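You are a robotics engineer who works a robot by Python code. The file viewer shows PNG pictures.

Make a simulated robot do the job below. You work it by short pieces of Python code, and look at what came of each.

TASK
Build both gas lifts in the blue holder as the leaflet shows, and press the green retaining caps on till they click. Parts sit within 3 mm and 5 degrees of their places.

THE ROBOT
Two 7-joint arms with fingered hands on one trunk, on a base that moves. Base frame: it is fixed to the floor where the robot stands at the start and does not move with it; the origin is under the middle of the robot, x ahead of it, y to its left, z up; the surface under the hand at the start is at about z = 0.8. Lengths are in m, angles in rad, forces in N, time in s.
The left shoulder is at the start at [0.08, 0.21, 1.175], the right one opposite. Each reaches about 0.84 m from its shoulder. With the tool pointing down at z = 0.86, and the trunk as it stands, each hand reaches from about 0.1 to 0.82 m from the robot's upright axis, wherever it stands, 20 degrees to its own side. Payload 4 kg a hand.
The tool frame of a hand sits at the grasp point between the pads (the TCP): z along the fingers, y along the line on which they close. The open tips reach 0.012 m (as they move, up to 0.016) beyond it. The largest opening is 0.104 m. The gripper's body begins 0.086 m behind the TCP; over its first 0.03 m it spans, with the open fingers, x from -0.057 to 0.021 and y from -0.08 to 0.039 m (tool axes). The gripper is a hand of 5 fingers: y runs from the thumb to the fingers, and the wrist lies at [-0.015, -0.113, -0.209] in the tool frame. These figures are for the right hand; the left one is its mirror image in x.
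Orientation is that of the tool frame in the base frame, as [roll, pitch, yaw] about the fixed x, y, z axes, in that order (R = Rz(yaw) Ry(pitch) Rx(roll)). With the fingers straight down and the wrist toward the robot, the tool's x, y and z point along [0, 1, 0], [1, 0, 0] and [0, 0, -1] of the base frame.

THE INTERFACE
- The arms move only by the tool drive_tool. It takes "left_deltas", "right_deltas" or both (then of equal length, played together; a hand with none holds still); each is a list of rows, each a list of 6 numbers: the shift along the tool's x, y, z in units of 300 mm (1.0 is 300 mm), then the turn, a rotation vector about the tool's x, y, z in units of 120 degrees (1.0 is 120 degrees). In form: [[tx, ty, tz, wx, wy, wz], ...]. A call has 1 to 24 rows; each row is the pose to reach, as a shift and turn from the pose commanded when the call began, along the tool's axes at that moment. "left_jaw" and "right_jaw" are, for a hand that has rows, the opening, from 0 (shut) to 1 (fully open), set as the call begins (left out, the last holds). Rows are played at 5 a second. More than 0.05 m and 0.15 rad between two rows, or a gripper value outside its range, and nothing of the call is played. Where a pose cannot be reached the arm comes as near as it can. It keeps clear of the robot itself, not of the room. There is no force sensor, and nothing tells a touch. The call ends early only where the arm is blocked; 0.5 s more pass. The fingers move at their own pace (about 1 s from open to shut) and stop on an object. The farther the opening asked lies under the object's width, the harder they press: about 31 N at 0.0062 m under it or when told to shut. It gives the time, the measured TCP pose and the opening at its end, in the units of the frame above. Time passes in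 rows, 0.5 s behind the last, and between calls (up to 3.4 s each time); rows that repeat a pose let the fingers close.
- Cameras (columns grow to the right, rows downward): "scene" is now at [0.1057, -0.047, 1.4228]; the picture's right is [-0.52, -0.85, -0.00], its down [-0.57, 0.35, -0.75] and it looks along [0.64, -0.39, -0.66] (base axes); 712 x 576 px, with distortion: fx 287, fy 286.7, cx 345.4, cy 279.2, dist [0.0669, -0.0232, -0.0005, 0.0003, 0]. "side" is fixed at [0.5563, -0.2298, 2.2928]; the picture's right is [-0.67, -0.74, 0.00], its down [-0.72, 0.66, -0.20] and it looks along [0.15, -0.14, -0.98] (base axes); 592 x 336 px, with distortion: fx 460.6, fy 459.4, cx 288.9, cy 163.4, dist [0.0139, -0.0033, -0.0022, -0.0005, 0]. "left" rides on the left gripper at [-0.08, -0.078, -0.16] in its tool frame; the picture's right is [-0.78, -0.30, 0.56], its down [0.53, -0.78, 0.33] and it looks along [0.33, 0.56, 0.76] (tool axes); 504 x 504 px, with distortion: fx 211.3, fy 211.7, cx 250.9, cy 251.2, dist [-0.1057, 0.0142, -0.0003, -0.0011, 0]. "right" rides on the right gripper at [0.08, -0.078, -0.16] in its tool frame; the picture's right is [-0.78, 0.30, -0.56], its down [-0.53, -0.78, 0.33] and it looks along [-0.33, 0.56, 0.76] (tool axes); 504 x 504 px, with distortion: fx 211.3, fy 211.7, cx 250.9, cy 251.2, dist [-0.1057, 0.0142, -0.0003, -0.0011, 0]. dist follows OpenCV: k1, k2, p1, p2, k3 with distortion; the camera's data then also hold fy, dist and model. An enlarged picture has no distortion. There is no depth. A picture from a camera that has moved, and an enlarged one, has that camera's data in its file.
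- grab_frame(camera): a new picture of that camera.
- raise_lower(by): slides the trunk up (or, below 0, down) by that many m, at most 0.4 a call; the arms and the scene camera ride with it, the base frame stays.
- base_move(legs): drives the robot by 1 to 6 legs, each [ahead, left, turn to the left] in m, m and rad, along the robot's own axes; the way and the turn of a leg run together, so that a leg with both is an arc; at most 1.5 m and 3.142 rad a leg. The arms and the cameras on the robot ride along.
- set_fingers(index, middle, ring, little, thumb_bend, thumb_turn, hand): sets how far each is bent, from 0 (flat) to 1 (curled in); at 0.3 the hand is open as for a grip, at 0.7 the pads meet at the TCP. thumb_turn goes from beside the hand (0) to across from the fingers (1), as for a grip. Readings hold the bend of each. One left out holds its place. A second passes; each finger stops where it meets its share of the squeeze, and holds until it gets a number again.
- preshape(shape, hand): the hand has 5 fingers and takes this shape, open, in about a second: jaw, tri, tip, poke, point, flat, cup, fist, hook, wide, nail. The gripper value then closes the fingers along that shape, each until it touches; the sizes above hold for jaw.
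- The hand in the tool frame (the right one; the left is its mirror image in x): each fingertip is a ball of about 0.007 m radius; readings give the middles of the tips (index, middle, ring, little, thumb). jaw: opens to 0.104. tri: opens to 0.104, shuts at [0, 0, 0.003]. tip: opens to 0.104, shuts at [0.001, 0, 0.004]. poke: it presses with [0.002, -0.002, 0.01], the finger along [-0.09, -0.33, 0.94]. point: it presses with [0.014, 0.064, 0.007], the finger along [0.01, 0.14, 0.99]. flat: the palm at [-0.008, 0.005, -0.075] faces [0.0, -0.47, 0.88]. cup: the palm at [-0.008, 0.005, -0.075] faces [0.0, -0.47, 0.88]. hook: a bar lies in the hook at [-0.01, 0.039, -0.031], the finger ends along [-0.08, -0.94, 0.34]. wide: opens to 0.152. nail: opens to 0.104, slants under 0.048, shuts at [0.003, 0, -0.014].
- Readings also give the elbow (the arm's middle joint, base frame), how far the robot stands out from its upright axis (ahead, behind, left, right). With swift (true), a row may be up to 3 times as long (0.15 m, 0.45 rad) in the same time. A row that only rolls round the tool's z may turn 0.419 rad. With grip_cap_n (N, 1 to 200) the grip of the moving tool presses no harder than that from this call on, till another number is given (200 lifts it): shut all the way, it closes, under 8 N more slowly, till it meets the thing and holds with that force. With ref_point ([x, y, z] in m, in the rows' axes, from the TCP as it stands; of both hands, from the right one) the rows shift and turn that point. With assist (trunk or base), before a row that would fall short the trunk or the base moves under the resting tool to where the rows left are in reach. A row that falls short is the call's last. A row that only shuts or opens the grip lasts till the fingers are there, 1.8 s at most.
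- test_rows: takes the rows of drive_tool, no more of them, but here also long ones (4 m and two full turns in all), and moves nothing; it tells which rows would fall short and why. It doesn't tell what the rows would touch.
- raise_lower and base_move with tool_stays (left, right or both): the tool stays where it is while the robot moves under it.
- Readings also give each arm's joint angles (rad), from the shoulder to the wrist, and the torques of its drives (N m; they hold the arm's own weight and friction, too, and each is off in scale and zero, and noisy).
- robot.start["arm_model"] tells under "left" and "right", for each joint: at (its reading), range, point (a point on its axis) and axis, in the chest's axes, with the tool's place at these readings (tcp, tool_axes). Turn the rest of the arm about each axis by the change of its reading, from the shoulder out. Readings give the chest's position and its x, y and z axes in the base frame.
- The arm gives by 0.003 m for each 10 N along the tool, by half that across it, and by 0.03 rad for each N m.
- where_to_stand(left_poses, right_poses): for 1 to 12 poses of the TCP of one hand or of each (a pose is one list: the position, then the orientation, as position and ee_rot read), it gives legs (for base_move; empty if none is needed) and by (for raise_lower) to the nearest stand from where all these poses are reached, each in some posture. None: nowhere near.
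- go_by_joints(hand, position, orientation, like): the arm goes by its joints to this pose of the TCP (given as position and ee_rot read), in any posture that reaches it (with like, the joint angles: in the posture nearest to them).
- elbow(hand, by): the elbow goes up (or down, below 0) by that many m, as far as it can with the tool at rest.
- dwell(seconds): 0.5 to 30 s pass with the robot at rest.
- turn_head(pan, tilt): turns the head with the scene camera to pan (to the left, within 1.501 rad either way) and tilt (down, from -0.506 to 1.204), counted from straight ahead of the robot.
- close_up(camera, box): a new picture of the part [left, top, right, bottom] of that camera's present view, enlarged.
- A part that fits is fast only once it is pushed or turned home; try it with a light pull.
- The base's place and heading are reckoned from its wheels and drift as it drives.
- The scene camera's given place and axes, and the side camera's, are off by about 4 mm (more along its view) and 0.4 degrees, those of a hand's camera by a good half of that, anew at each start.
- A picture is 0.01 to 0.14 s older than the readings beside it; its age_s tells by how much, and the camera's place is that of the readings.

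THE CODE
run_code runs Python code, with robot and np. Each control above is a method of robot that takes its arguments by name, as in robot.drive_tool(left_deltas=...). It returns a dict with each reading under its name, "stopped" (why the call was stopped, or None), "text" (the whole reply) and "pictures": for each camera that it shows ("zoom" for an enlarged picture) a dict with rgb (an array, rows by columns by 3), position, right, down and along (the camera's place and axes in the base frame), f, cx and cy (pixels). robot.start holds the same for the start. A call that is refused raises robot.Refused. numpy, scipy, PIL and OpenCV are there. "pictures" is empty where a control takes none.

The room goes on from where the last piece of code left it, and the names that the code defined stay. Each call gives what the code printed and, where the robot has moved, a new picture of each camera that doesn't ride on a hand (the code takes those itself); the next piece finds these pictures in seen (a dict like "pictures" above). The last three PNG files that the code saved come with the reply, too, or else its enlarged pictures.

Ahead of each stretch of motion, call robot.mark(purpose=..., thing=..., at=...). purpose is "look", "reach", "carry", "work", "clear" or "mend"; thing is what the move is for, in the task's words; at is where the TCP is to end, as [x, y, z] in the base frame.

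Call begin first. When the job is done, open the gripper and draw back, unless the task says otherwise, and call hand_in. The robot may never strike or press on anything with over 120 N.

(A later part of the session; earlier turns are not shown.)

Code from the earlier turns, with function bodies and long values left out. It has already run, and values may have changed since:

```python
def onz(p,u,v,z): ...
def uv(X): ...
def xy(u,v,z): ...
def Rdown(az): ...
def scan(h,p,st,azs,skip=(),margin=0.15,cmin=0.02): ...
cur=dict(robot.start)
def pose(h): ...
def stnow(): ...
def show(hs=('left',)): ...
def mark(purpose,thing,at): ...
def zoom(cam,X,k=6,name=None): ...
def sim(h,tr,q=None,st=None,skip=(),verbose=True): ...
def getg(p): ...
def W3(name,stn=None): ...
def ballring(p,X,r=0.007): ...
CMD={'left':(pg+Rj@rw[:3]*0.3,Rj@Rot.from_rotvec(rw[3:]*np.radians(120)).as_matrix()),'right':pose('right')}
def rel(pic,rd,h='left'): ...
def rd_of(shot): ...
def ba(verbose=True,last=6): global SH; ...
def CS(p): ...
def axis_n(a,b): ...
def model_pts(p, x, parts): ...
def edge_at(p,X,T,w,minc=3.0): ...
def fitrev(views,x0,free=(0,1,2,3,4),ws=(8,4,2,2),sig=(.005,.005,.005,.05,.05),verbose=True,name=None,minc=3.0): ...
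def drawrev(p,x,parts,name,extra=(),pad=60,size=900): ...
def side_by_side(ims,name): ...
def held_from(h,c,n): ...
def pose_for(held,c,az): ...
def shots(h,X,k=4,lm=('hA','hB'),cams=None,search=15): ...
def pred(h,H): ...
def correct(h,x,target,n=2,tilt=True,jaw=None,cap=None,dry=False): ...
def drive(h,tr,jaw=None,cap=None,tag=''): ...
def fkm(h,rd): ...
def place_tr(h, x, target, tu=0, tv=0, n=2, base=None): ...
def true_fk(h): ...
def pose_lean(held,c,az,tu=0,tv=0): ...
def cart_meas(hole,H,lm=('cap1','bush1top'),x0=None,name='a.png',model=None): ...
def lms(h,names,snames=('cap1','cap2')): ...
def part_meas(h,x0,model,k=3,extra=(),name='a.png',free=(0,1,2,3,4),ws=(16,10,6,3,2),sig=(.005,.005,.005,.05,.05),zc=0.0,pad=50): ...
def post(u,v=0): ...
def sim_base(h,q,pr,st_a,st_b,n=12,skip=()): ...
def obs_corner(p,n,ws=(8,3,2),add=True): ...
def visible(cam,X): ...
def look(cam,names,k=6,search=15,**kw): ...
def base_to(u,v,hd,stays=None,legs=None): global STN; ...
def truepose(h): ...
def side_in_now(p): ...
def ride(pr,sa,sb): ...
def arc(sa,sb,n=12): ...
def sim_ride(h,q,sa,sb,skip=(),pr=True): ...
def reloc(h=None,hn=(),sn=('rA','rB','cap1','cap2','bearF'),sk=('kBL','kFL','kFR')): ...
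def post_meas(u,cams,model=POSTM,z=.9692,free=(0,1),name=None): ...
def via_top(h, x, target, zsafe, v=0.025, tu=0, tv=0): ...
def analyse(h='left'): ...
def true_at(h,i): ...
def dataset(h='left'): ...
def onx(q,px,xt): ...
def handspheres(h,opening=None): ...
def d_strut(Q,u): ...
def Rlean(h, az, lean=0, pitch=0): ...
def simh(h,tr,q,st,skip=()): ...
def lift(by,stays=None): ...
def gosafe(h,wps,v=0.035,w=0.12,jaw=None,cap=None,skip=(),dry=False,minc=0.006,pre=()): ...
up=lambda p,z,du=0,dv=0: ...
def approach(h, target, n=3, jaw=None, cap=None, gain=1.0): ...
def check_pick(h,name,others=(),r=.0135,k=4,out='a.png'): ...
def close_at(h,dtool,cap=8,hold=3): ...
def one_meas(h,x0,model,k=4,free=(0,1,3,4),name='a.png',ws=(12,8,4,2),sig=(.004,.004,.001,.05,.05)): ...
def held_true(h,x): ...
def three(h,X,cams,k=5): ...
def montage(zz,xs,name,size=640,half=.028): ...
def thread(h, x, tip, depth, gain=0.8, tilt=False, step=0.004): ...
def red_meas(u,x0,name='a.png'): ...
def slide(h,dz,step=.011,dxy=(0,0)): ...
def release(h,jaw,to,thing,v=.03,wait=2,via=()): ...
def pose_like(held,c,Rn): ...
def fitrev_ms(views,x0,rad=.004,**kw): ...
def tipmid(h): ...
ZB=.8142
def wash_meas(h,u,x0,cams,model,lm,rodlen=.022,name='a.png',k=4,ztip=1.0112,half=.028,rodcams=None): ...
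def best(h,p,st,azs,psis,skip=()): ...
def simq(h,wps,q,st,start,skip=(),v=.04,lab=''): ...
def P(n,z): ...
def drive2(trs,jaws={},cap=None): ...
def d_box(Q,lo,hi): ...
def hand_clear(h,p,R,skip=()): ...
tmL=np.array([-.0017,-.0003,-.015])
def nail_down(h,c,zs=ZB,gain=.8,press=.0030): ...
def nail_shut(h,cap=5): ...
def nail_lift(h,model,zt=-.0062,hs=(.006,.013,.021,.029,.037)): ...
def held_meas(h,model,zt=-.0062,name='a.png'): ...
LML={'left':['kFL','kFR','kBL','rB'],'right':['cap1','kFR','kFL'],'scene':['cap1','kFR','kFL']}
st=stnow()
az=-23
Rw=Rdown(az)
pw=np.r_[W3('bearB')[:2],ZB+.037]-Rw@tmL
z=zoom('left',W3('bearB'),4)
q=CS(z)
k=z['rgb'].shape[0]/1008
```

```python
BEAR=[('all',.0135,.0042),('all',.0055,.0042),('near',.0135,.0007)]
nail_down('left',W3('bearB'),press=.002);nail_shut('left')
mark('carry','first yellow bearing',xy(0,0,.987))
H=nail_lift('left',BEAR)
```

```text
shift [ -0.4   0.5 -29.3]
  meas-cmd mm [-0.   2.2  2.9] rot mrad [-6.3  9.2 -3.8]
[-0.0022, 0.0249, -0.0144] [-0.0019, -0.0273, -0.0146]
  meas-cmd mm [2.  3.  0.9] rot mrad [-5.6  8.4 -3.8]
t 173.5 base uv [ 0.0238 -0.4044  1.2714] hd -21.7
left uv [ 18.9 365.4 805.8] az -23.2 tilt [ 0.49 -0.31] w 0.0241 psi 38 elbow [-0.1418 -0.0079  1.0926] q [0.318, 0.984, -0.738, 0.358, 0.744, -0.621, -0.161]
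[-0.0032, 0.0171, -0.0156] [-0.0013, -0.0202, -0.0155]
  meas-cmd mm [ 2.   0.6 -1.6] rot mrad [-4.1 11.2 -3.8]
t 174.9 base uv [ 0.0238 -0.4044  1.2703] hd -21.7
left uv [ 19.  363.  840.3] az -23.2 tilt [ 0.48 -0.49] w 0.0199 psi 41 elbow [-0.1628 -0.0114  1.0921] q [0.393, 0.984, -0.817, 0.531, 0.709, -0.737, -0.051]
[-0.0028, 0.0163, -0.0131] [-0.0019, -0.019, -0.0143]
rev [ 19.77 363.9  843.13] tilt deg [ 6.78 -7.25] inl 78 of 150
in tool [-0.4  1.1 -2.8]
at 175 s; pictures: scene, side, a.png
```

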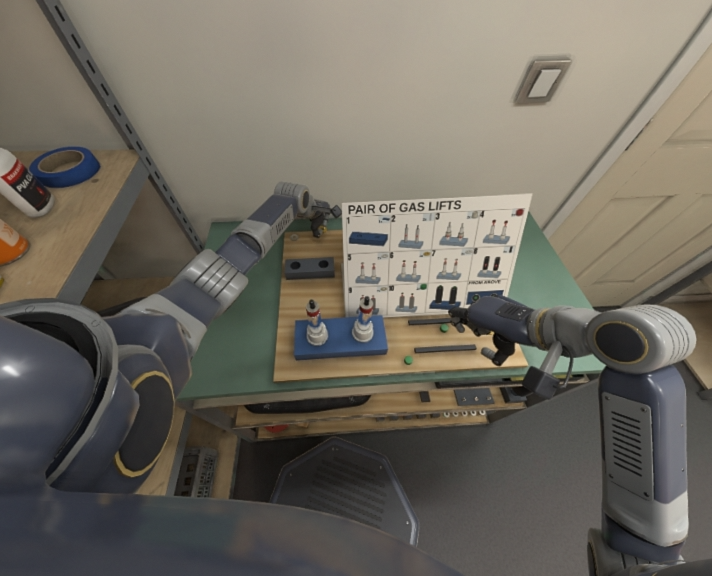

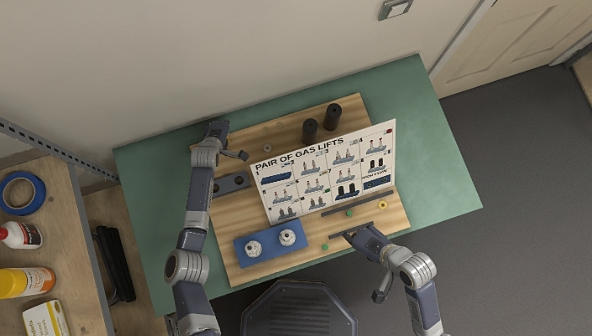

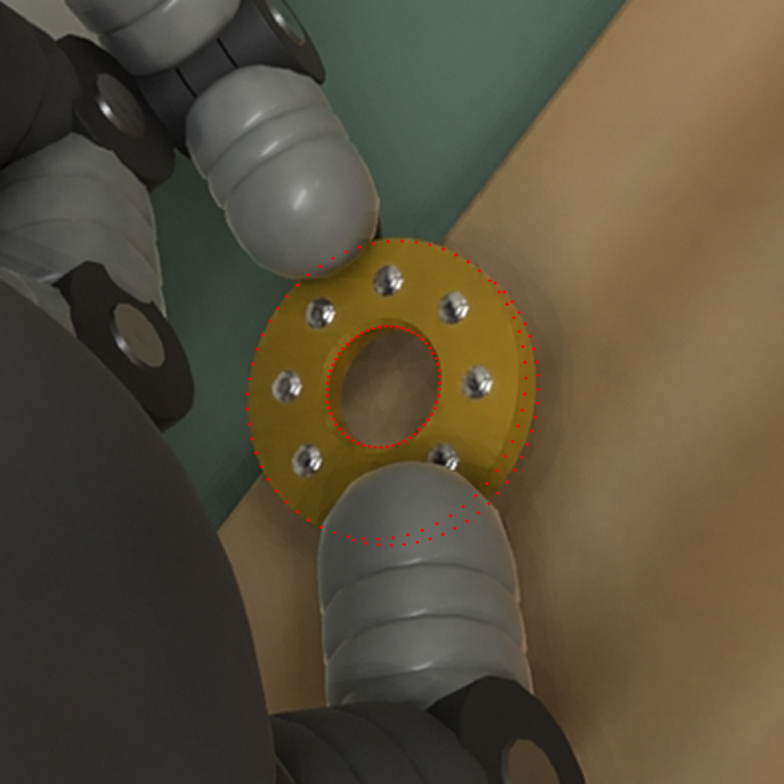

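```python
H=(np.array([-.002,.0005,-.0035]),np.array([0,0,-1.]))
pe,Re=pose_lean(H,xy(0,0,1.021),-55)
gosafe('left',[(xy(-.03,.31,.885),Rdown(-30)),(xy(-.06,.21,.955),Rdown(-43)),(xy(-.03,.07,1.02),Re),(pe,Re)],v=.033,skip=('A',))
print(cur['left_fingertips'][0],cur['left_fingertips'][4])
x,xr,zz=wash_meas('left',0,pred('left',H),('left','right','scene'),BEAR,LML)
```

```text
rows 15 err 0.0000 lim 0.24 psi 22 q [ 1.18  0.43 -1.12  2.3   0.72 -1.77 -0.15] {'leaf': 0.034, 'shelf': 0.049, 'wall': 0.061, 'B': 0.068}
      hand {'leaf': 34}
  meas-cmd mm [0.4 0.3 2.7] rot mrad [-0.9  8.   3.8]
t 178.3 base uv [ 0.0238 -0.4044  1.2698] hd -21.7
left uv [  -1.1    1.7 1020.2] az -54.8 tilt [ 0.24 -0.39] w 0.0194 psi 23 elbow [-0.2409 -0.1773  0.996 ] q [1.155, 0.44, -1.096, 2.304, 0.737, -1.782, -0.126]
[-0.0028, 0.0163, -0.0131] [-0.0022, -0.019, -0.0142]
left kFL off mm [-0.49  0.38] 20 20 
left kBL off mm [-0.67  0.31] 20 14 
right cap1 off mm [-0.28  0.63] d 18.29 inl 0.82 
right kFR off mm [-0.27  0.62] 20 20 
right kFL off mm [-0.35  0.83] 19 20 
scene cap1 off mm [ 0.18 -0.49] d 18.31 inl 0.84 
scene kFR off mm [ 0.06 -0.48] 20 20 
scene kFL off mm [ 0.1  -0.42] 20 20 
BA n 352 rms px 0.19 frame [ 0.6548 -0.1681 -0.4227] sd [0.4451 0.43   1.0348]
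  out ('right', 55) kFR [ 0.0388 -1.928 ]
  out ('right', 64) kBR [-2.6795 -0.7058]
rev [  -0.49    0.86 1025.01] tilt deg [ 0.83 -8.85] inl 271 of 450
rev [  -0.39   -0.36 1011.2 ] tilt deg [0. 0.] inl 102 of 264
at 178 s; pictures: scene, side, a.png
```

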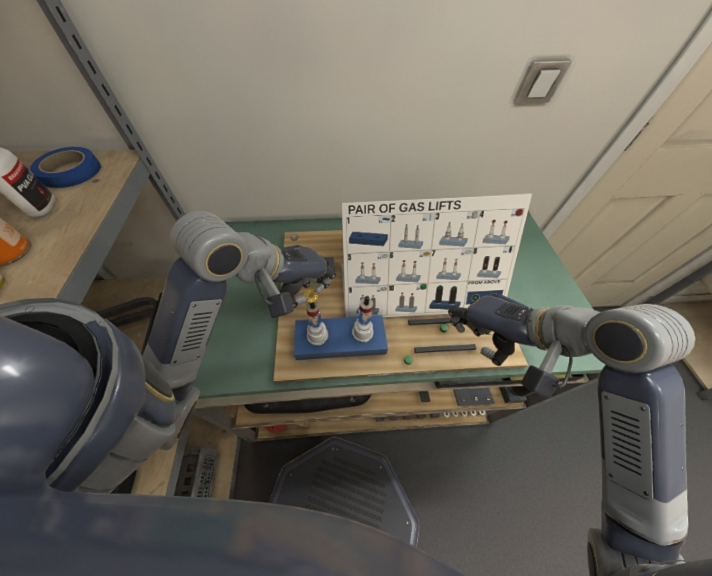

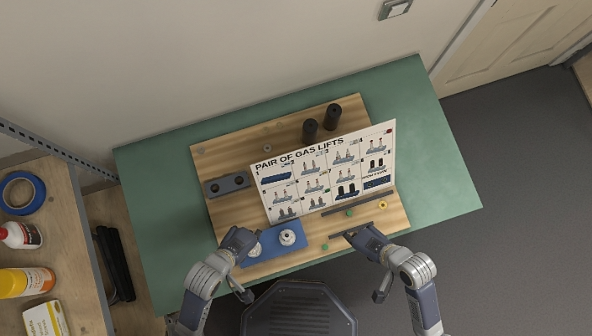

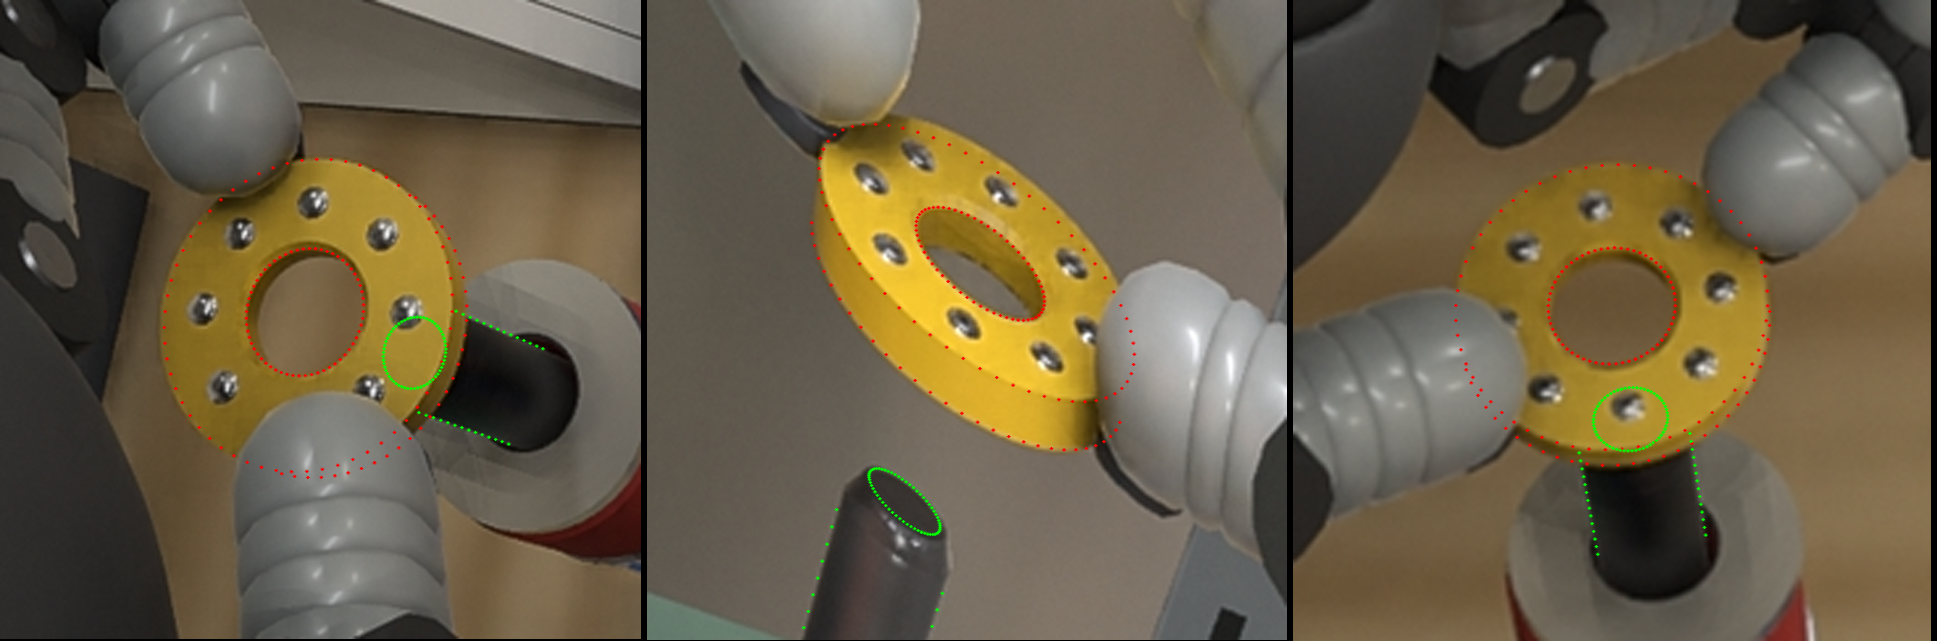

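```python
H=held_from('left',x[:3],axis_n(*x[3:]))
tr=place_tr('left',x,np.r_[xr[:2],1.0165],0,0,3);sim('left',tr,skip=('A',));drive('left',tr);show()
x,xr,zz=wash_meas('left',0,pred('left',H),('left','right','scene'),BEAR,LML)
```

```text
rows 3 err 0.0000 lim 0.19 psi 24 q [ 1.12  0.48 -1.04  2.19  0.86 -1.82 -0.09] {'shelf': 0.078, 'B': 0.066}
  meas-cmd mm [0.7 1.1 2.6] rot mrad [1.  6.2 1.4]
t 179.3 base uv [ 0.0239 -0.4044  1.2698] hd -21.7
left uv [  -0.6    0.1 1011.6] az -55.2 tilt [ 0.92 -9.06] w 0.0194 psi 24 elbow [-0.2445 -0.1641  0.9985] q [1.11, 0.485, -1.03, 2.197, 0.864, -1.822, -0.075]
left kFL off mm [ 0.49 -0.01] 20 20 
left kBL no edges
right cap1 off mm [-0.27  0.5 ] d 18.27 inl 0.77 
right kFR off mm [-0.23  0.5 ] 20 20 
right kFL off mm [-0.42  0.73] 19 20 
scene cap1 off mm [ 0.23 -0.43] d 18.27 inl 0.83 
scene kFR off mm [ 0.11 -0.44] 20 20 
scene kFL off mm [ 0.14 -0.39] 20 20 
BA n 359 rms px 0.19 frame [ 0.6548 -0.1681 -0.4228] sd [0.4317 0.4167 1.019 ]
  out ('right', 55) kFR [ 0.0372 -1.9408]
  out ('right', 64) kBR [-2.6832 -0.7034]
rev [  -1.07    0.16 1015.82] tilt deg [ 0.41 -0.36] inl 250 of 450
rev [  -0.7     0.07 1011.2 ] tilt deg [0. 0.] inl 63 of 264
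at 179 s; pictures: scene, side, a.png
```

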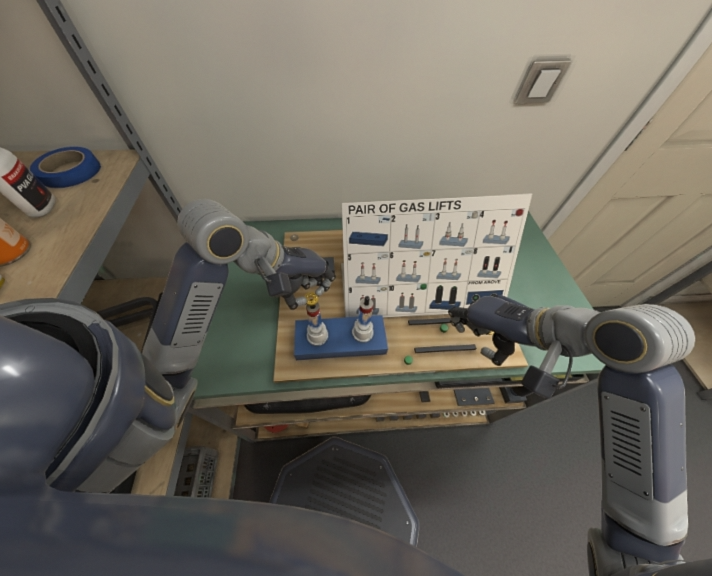

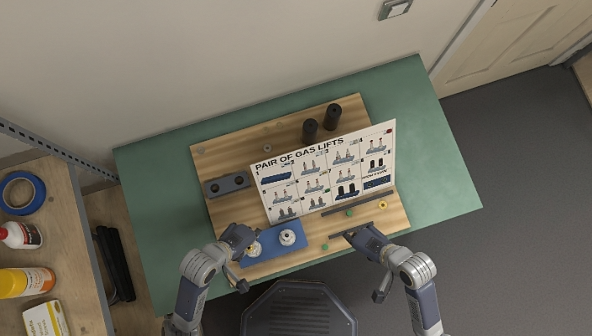

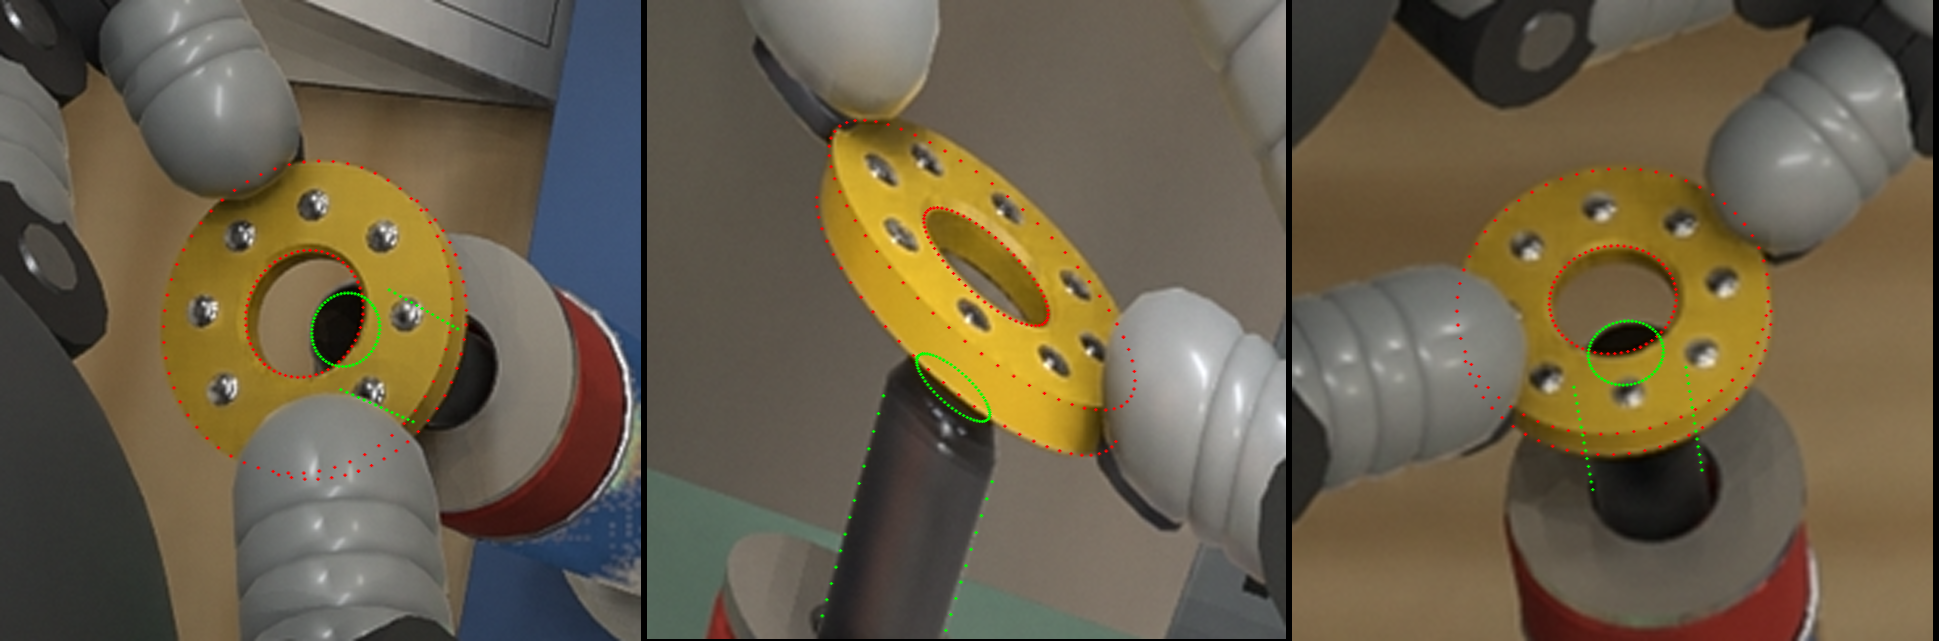

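```python
H=held_from('left',x[:3],axis_n(*x[3:]))
thread('left',x,xr[:3],.0195,gain=.5,step=.0055)
x,xr,zz=wash_meas('left',0,pred('left',H),('left','right','scene'),BEAR,LML,rodlen=.012)
```

```text
meas-cmd mm [0.2 0.1 1.7] rot mrad [1.2 5.2 1.4]
t 180.9 base uv [ 0.0239 -0.4043  1.2698] hd -21.7
left uv [ -0.9  -0.9 986.6] az -55.2 tilt [ 0.88 -9.01] w 0.0194 psi 19 elbow [-0.229  -0.197   0.9854] q [1.192, 0.363, -1.105, 2.182, 0.763, -1.787, -0.19]
left kFL off mm [ 1.77 -0.11] 20 20 
left kBL no edges
right cap1 off mm [-0.24  0.6 ] d 18.28 inl 0.81 
right kFR off mm [-0.22  0.57] 20 20 
right kFL off mm [-0.32  0.75] 19 20 
scene cap1 off mm [ 0.16 -0.3 ] d 18.29 inl 0.86 
scene kFR off mm [ 0.05 -0.3 ] 20 20 
scene kFL off mm [ 0.09 -0.27] 20 20 
BA n 366 rms px 0.19 frame [ 0.6547 -0.1681 -0.4228] sd [0.4217 0.4072 1.0073]
  out ('right', 55) kFR [ 0.0339 -1.956 ]
  out ('right', 64) kBR [-2.6873 -0.7004]
rev [ -0.68  -2.06 991.06] tilt deg [ 3.69 -0.06] inl 168 of 450
rev [  -0.65   -0.94 1011.2 ] tilt deg [0. 0.] inl 137 of 264
at 181 s; pictures: scene, side, a.png
```

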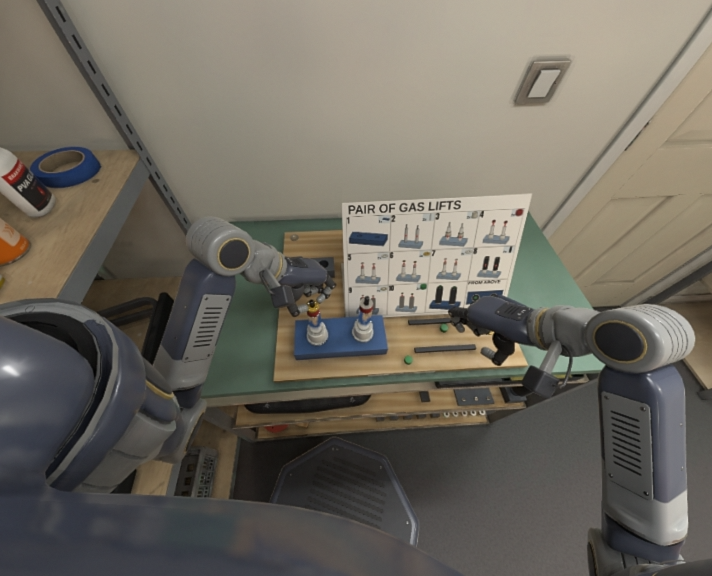

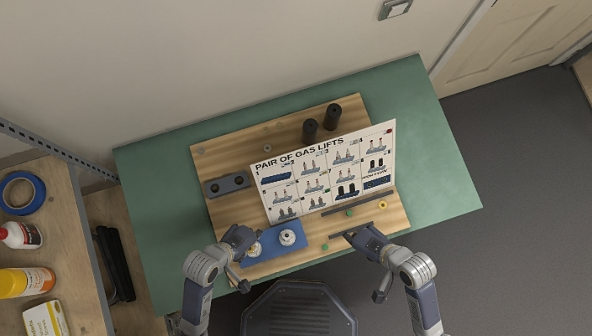

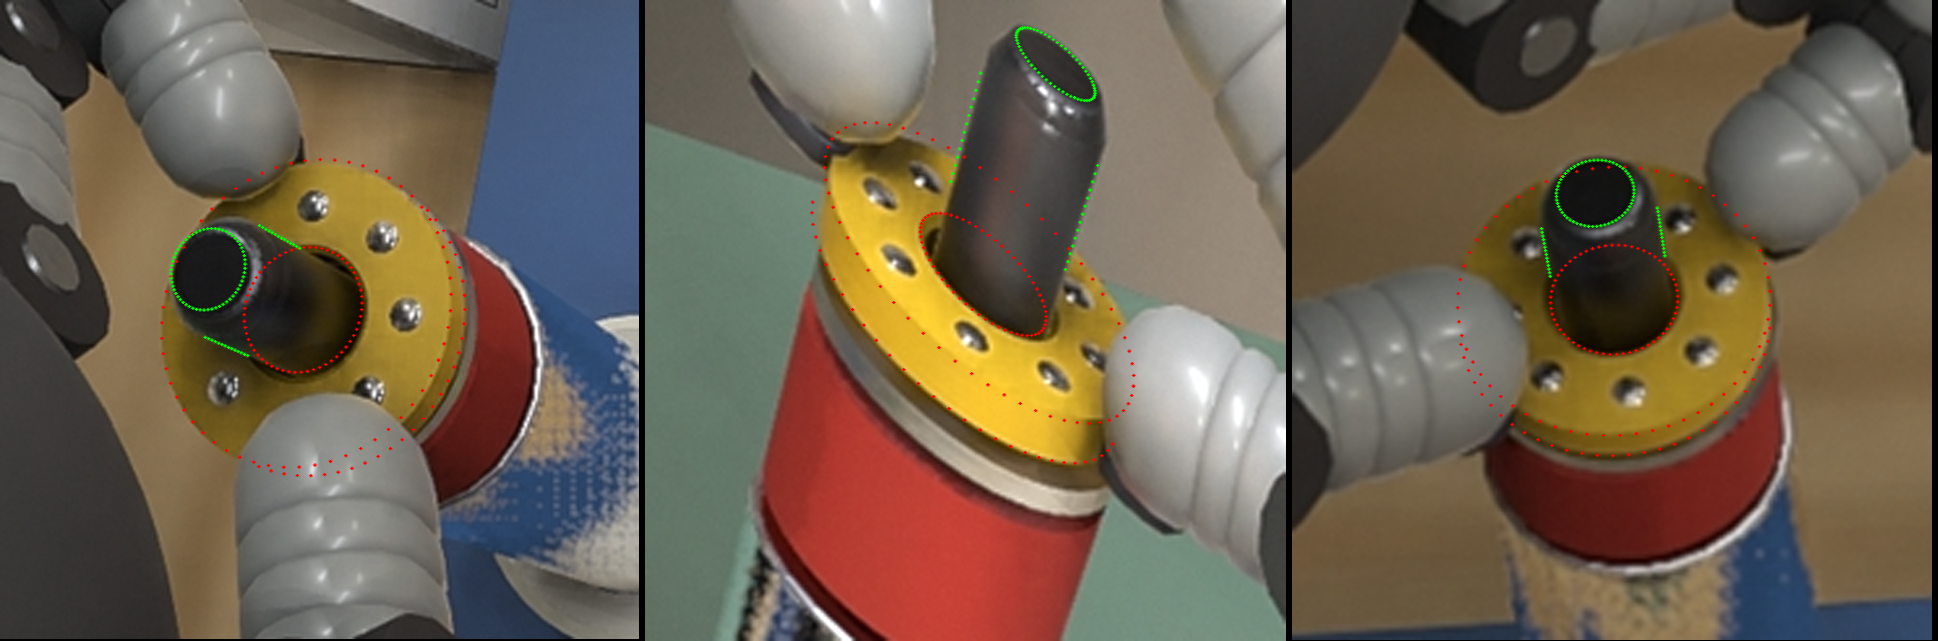

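```python
p0,R0=CMD['left']
release('left',.038/.104,(xy(-.075,.075,1.005),Rdown(-55)),'first yellow bearing',via=[(up(p0,.036),R0),(up(p0,.04,-.02,.02),R0)],v=.028)
zz=three('scene',xy(0,0,.99),('scene','right','left'),6)
x=fitrev_ms([(CS(z_),BEAR) for z_ in zz[:2]],np.r_[xy(0,0,.9892),0,0],ws=(6,4,2));montage(zz,[(x,BEAR)],'a.png')
st=stnow();tmR=np.array([.0017,-.0003,-.015])
print(scan('right',xy(.11,0,.99),st,range(-90,61,15),('A','B')))
for az in(-85,-80):
    Rw=Rdown(az);pw=np.r_[W3('bearF')[:2],ZB+.037]-Rw@tmR
    q,e=simq('right',[(xy(.40,-.05,.92),Rdown(-45)),(up(pw,.02,0,-.008),Rw),(pw,Rw)],np.array(cur['right_joint angles']),st,CMD['right']);print(q)
    q,e=simq('right',[(pw-[0,0,.033],Rw)],q,st,e);print(az,q)
    for azp in(-20,10,40):
        q2,e2=simq('right',[(pw,Rw),(xy(.36,-.025,.94),Rdown((2*az+azp)/3)),(xy(.18,-.01,1.02),Rdown(azp)),(xy(.11,0,1.016),Rdown(azp)),(xy(.11,0,.987),Rdown(azp))],q,st,e,('B',));print(azp,q2)
```

```text
rows 9 err 0.0000 lim 0.17 psi 25 q [ 1.27  0.53 -0.93  2.03  0.92 -1.72 -0.45] {'shelf': 0.054, 'B': 0.063, 'A': 0.011}
  meas-cmd mm [-1.  -0.5 -0.5] rot mrad [-3.  12.7  0.9]
t 184.1 base uv [ 0.0239 -0.4043  1.2695] hd -21.7
left uv [ -76.    74.5 1004.5] az -54.9 tilt [ 0.46 -0.59] w 0.0366 psi 28 elbow [-0.2812 -0.1767  1.0142] q [1.333, 0.567, -1.009, 2.039, 0.962, -1.686, -0.412]
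rev [ -0.71  -1.6  989.62] tilt deg [0.52 2.72] inl 117 of 300
 -90:[110,130] -75:[110,130] -60:[100,130] -45:[90,130] -30:[70,130] -15:[10,130] 0:[10,130] 15:[10,130] 30:[10,130] 45:[10,130] 60:[0,130]
    rows 21 err 0.000 lim j5 0.27 psi 29 {'leaf': 33, 'hleaf': 33}
[ 0.4165  0.5419 -0.9444  1.3074 -0.2129 -1.6374  1.5448]
    rows 3 err 0.000 lim j5 0.40 psi 29 {'leaf': 27, 'hleaf': 27}
-85 [ 0.4055  0.5189 -0.955   1.2181 -0.2267 -1.5472  1.5912]
    rows 17 err 0.000 lim j5 0.06 psi 38 {'leaf': 30, 'hleaf': 30}
-20 [-0.1051  0.7448 -1.0771  1.782   0.0719 -1.8702  1.1537]
    rows 21 err 0.000 lim j5 0.25 psi 38 {'leaf': 30, 'hleaf': 30}
10 [ 0.1381  0.726  -1.1481  1.8667  0.3319 -1.574   0.6545]
    rows 26 err 0.000 lim j5 0.29 psi 41 {'leaf': 30, 'hleaf': 30}
40 [ 0.2774  0.7872 -1.1501  1.7943  0.7551 -1.3829  0.0718]
    rows 21 err 0.000 lim j5 0.32 psi 28 {'leaf': 31, 'hleaf': 31}
[ 0.465   0.52   -0.9746  1.3456 -0.2163 -1.5884  1.4638]
    rows 3 err 0.000 lim j5 0.45 psi 29 {'leaf': 24, 'hleaf': 24}
-80 [ 0.4564  0.4961 -0.9866  1.2568 -0.2339 -1.4978  1.5098]
    rows 16 err 0.000 lim j5 0.06 psi 38 {'leaf': 28, 'hleaf': 28}
-20 [-0.1055  0.7442 -1.0762  1.782   0.0711 -1.8702  1.153 ]
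    rows 21 err 0.000 lim j5 0.29 psi 38 {'leaf': 28, 'hleaf': 28}
10 [ 0.1384  0.7265 -1.1487  1.8667  0.3322 -1.5739  0.6549]
    rows 25 err 0.000 lim j5 0.34 psi 42 {'leaf': 28, 'hleaf': 28}
40 [ 0.2781  0.7884 -1.1517  1.7943  0.756  -1.382   0.0728]
at 184 s; pictures: scene, side, a.png
```

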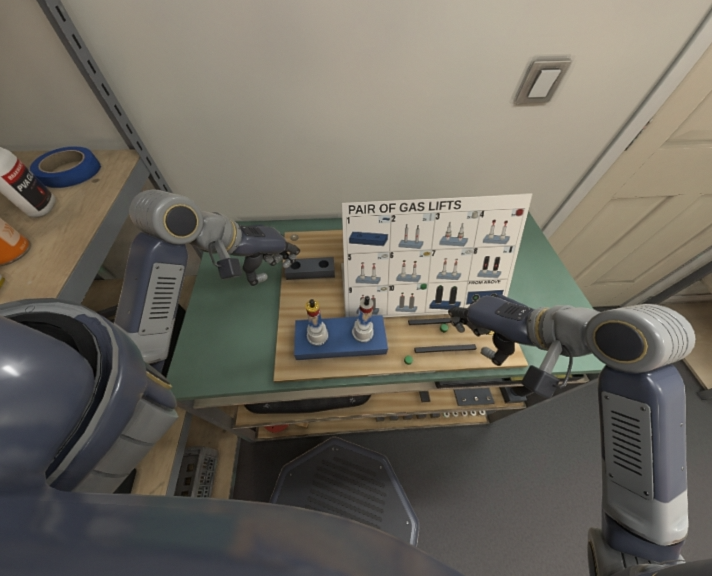

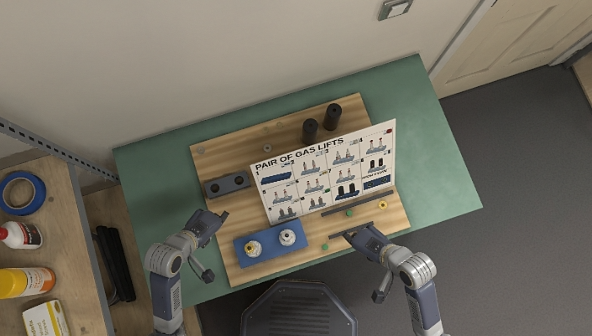

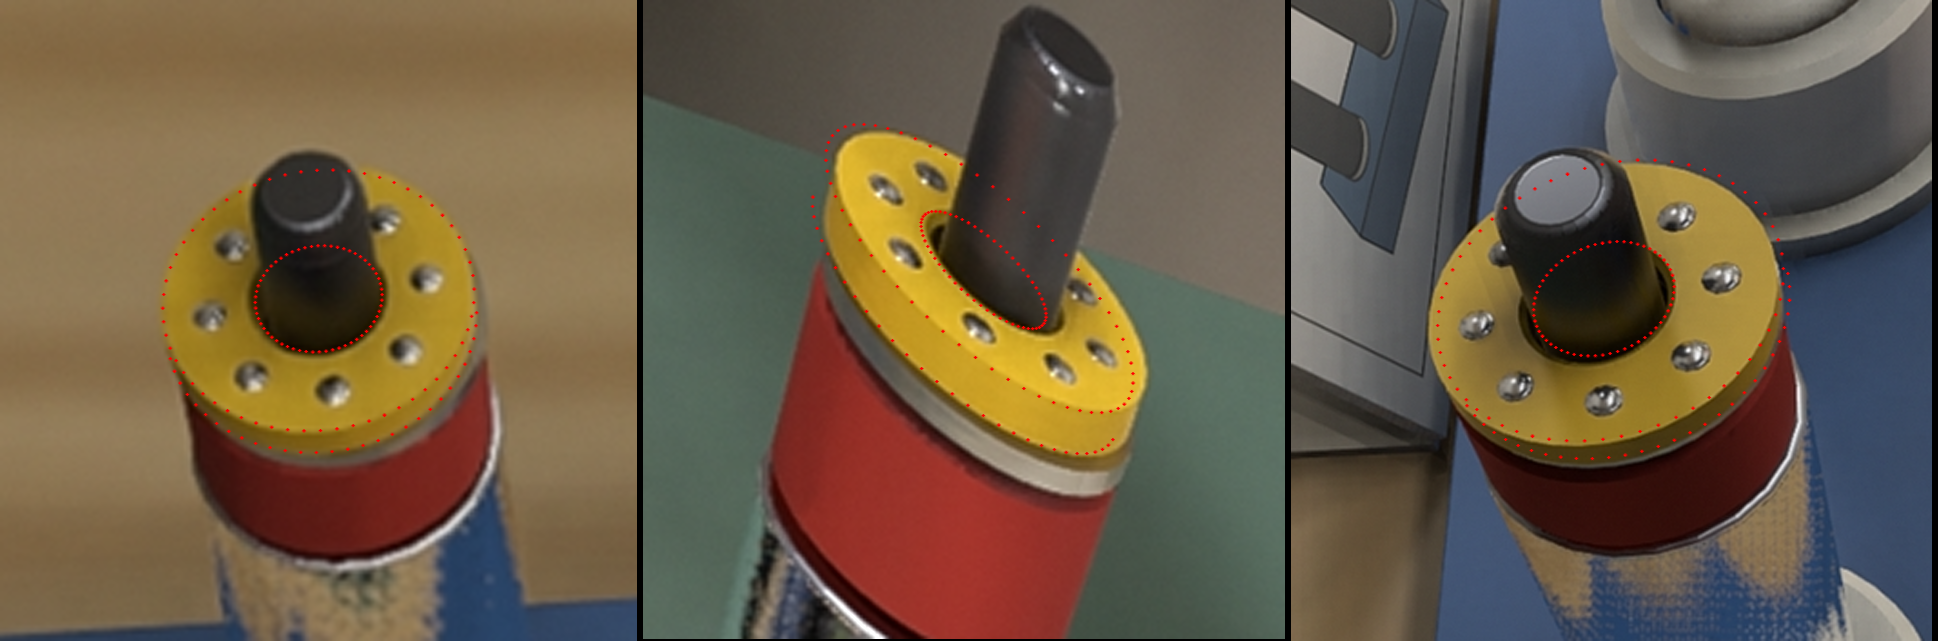

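```python
az=-80;Rw=Rdown(az);pw=np.r_[W3('bearF')[:2],ZB+.037]-Rw@tmR
mark('reach','second yellow bearing',pw-[0,0,.033])
gosafe('right',[(xy(.40,-.05,.92),Rdown(-45)),(up(pw,.02,0,-.008),Rw),(pw,Rw)],v=.038,w=.14)
d=check_pick('right','bearF',('cap2',),k=4)
```

```text
rows 17 err 0.0000 lim 0.33 psi 28 q [ 0.47  0.52 -0.97  1.35 -0.22 -1.59  1.46] {'leaf': 0.031, 'body': 0.073}
      hand {'leaf': 31}
  meas-cmd mm [-4.7  0.  -0.2] rot mrad [ 3.5 -0.9  8.2]
t 188.0 base uv [ 0.0239 -0.4043  1.2714] hd -21.7
right uv [429.9   2.6 836. ] az -79.5 tilt [-0.2  -0.04] w 0.0376 psi 27 elbow [ 0.3571 -0.3294  1.0012] q [0.468, 0.501, -0.969, 1.365, -0.232, -1.588, 1.45]
right bearF off mm [ 1.91 -0.67] d 10.88 inl 1.00 
right cap2 off mm [ 1.96 -0.61] d 18.49 inl 0.59 
BA n 368 rms px 0.19 frame [ 0.6545 -0.1682 -0.4231] sd [0.3811 0.3725 0.9785]
('right', 86) true-given (tool axes) [-0.5  1.1  0.2] true cam in read tool [  79.9  -75.8 -160. ] rot [-0.2 -0.3 -0.1]
  out ('right', 55) kFR [ 0.0412 -1.9716]
  out ('right', 64) kBR [-2.692  -0.7021]
true [430.2   2.9 836.9] part in tool [ 0.6  4.  18.8] tips [0.0019, 0.026, -0.0143] [0.002, -0.027, -0.0157]
at 188 s; pictures: scene, side, a.png
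```

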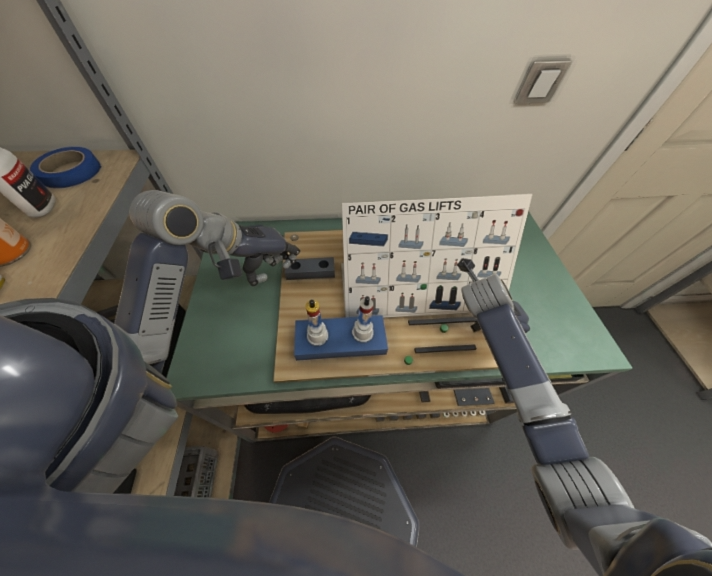

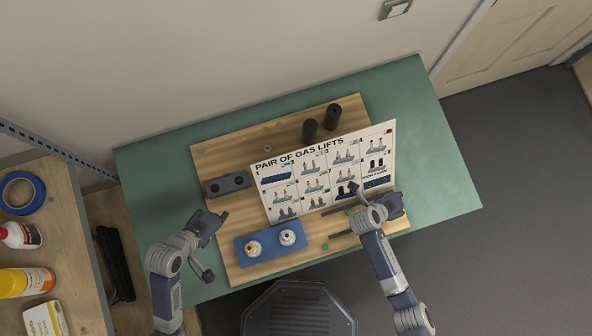

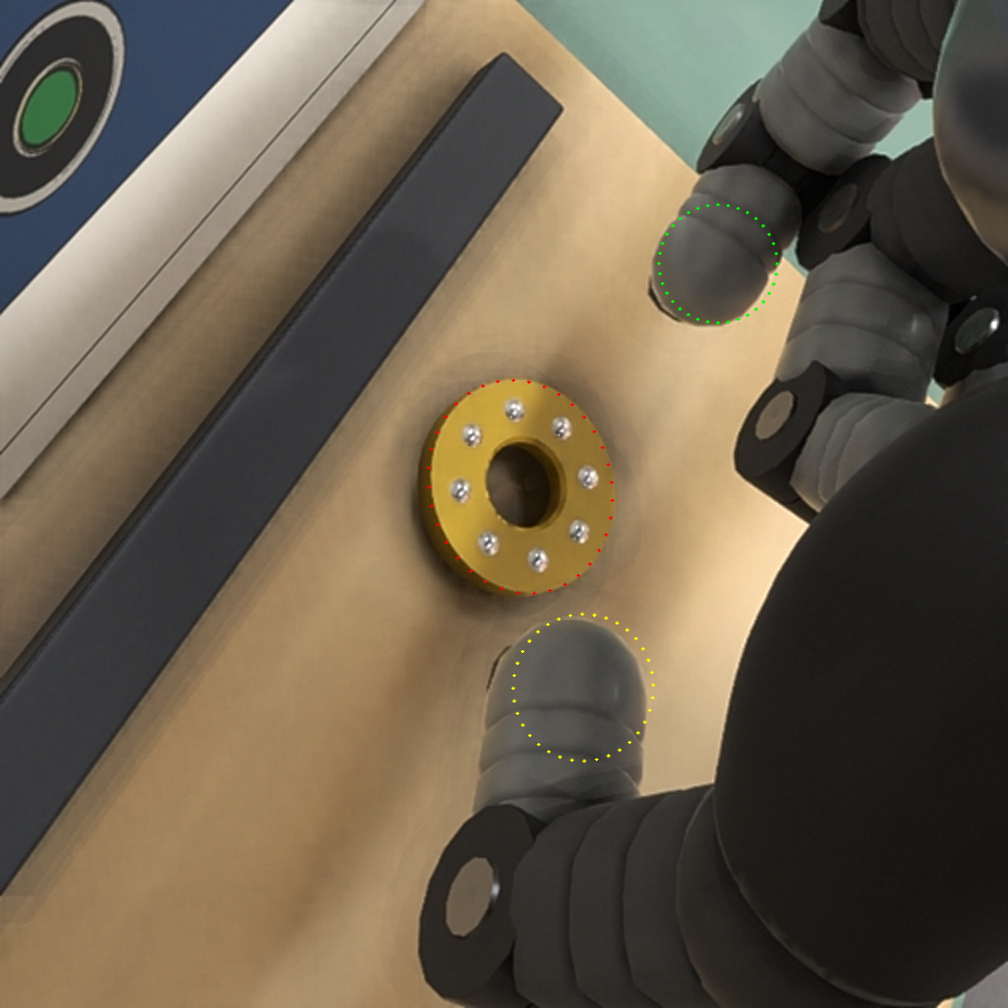

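```python
c=W3('bearF')-pose('right')[1]@np.array([.0005,0,0])
nail_down('right',c,gain=.75,press=.003)
d=check_pick('right','bearF',('cap2',),k=4,out='b.png')
if abs(d[0]-3)<1.8 and abs(d[1])<3.5:
    nail_shut('right');mark('carry','second yellow bearing',xy(.11,0,.987));H=nail_lift('right',BEAR,zt=-.004)
```

```text
shift [  4.8  -1.7 -29.3]
  meas-cmd mm [-5.6  1.6  3.7] rot mrad [-4.9 -5.   9.2]
[0.0019, 0.026, -0.0143] [0.0008, -0.0268, -0.0151]
right bearF off mm [ 1.62 -1.35] d 10.89 inl 0.94 
right cap2 off mm [ 1.27 -0.83] d 18.61 inl 0.62 
BA n 370 rms px 0.19 frame [ 0.6543 -0.1683 -0.4235] sd [0.3593 0.3515 0.9648]
('right', 87) true-given (tool axes) [-0.4  1.2  0.6] true cam in read tool [  79.3  -75.3 -160. ] rot [ 0.4 -1.4 -1.3]
  out ('right', 55) kFR [ 0.0325 -1.9778]
  out ('right', 64) kBR [-2.6768 -0.6977]
true [433.5   2.7 808.8] part in tool [ 1.3  0.8 -9.5] tips [0.0019, 0.026, -0.0143] [0.0008, -0.0268, -0.0151]
  meas-cmd mm [-4.8  2.4  3. ] rot mrad [-6.9 -4.5  7.2]
t 190.8 base uv [ 0.0238 -0.404   1.2705] hd -21.6
right uv [433.    4.3 806.9] az -79.5 tilt [0.25 0.4 ] w 0.0221 psi 27 elbow [ 0.3542 -0.331   0.999 ] q [0.464, 0.476, -0.969, 1.285, -0.26, -1.494, 1.487]
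[0.003, 0.0167, -0.014] [0.0022, -0.02, -0.0151]
  meas-cmd mm [-3.5  3.1 -1.1] rot mrad [-0.1 -3.1 10.2]
t 192.2 base uv [ 0.0238 -0.404   1.2709] hd -21.6
right uv [434.3   5.  839.8] az -79.4 tilt [-0.07  0.16] w 0.0201 psi 28 elbow [ 0.3585 -0.3275  1.0043] q [0.48, 0.51, -0.977, 1.37, -0.227, -1.588, 1.449]
[0.003, 0.0167, -0.014] [0.0027, -0.0189, -0.0156]
rev [435.98   0.64 835.94] tilt deg [3.17 0.66] inl 81 of 150
in tool [-4.6  0.8  3.8]
at 192 s; pictures: scene, side, b.png, a.png
```

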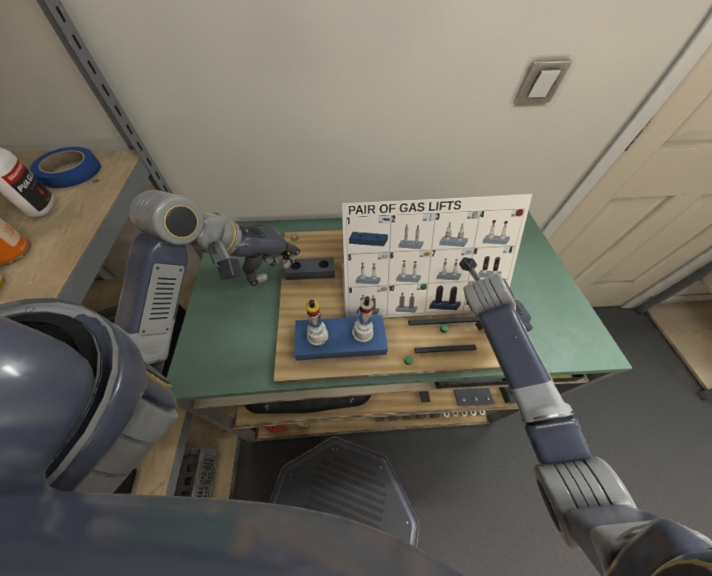

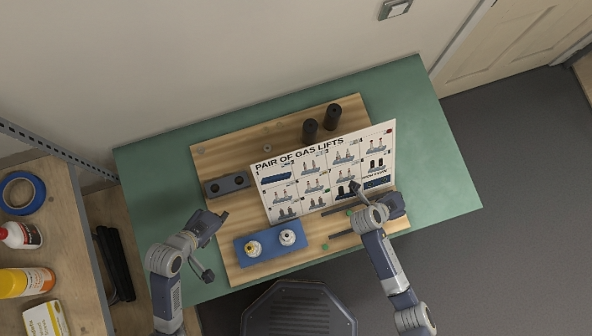

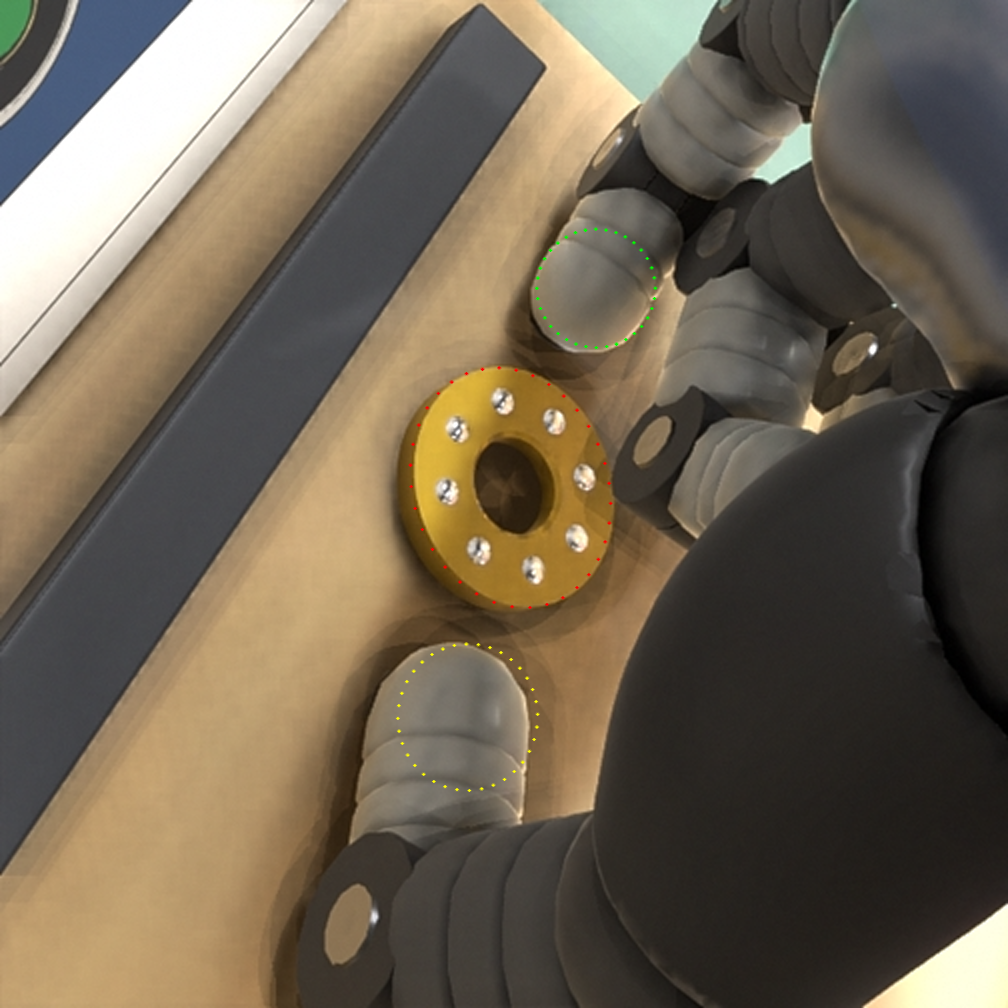

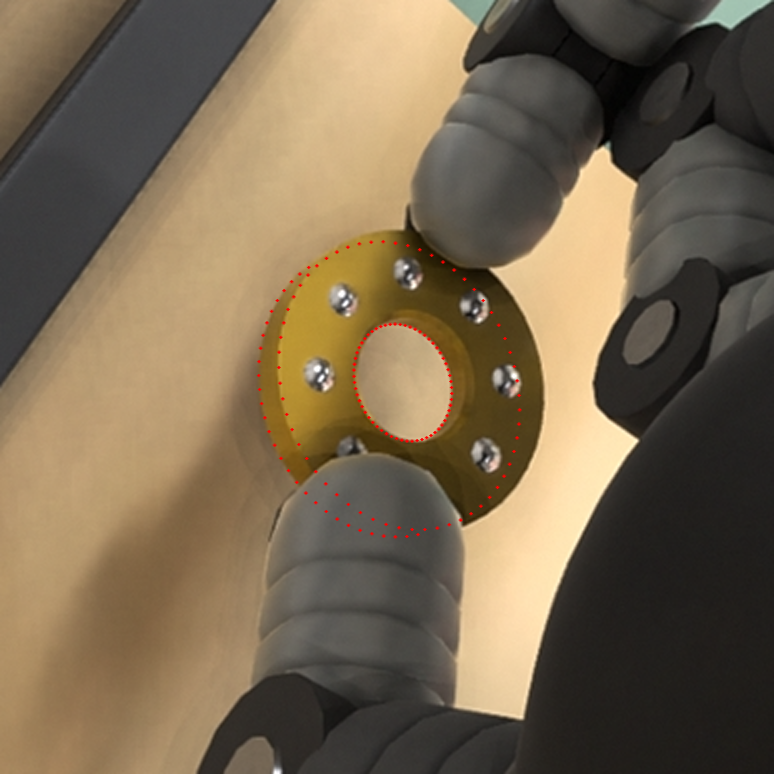

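```python
BEAR2=[('far',.0135,.0042),('near',.0135,.0042),('near',.0135,.0007),('near',.0056,.0042),('far',.0056,.0007)]
p,R=truepose('right');z=zoom('right',p+R@[0.003,0,-.004],5);getg(z)
for x0 in([.002,0,-.004],[.001,0,-.005]):
    x=fitrev([(CS(z),BEAR2)],np.r_[p+R@x0,0,0],ws=(10,6,4,2),sig=(.002,.002,.0005,.15,.15));print(np.round(R.T@(x[:3]-p)*1000,1),np.round(np.degrees(R.T@axis_n(*x[3:])),1))
drawrev(CS(z),x,BEAR2,'a.png',pad=120);HB=(R.T@(x[:3]-p),R.T@axis_n(*x[3:]))
```

```text
rev [435.9    2.95 839.69] tilt deg [-9.84 -7.88] inl 40 of 150
[-2.3  1.2  0.1] [ -5.6 -10.9 -56. ]
rev [434.57   4.53 844.9 ] tilt deg [-20.45  16.36] inl 18 of 150
[-0.5  0.1 -5.1] [ 18.2 -15.6 -52. ]
at 192 s; pictures: a.png
```

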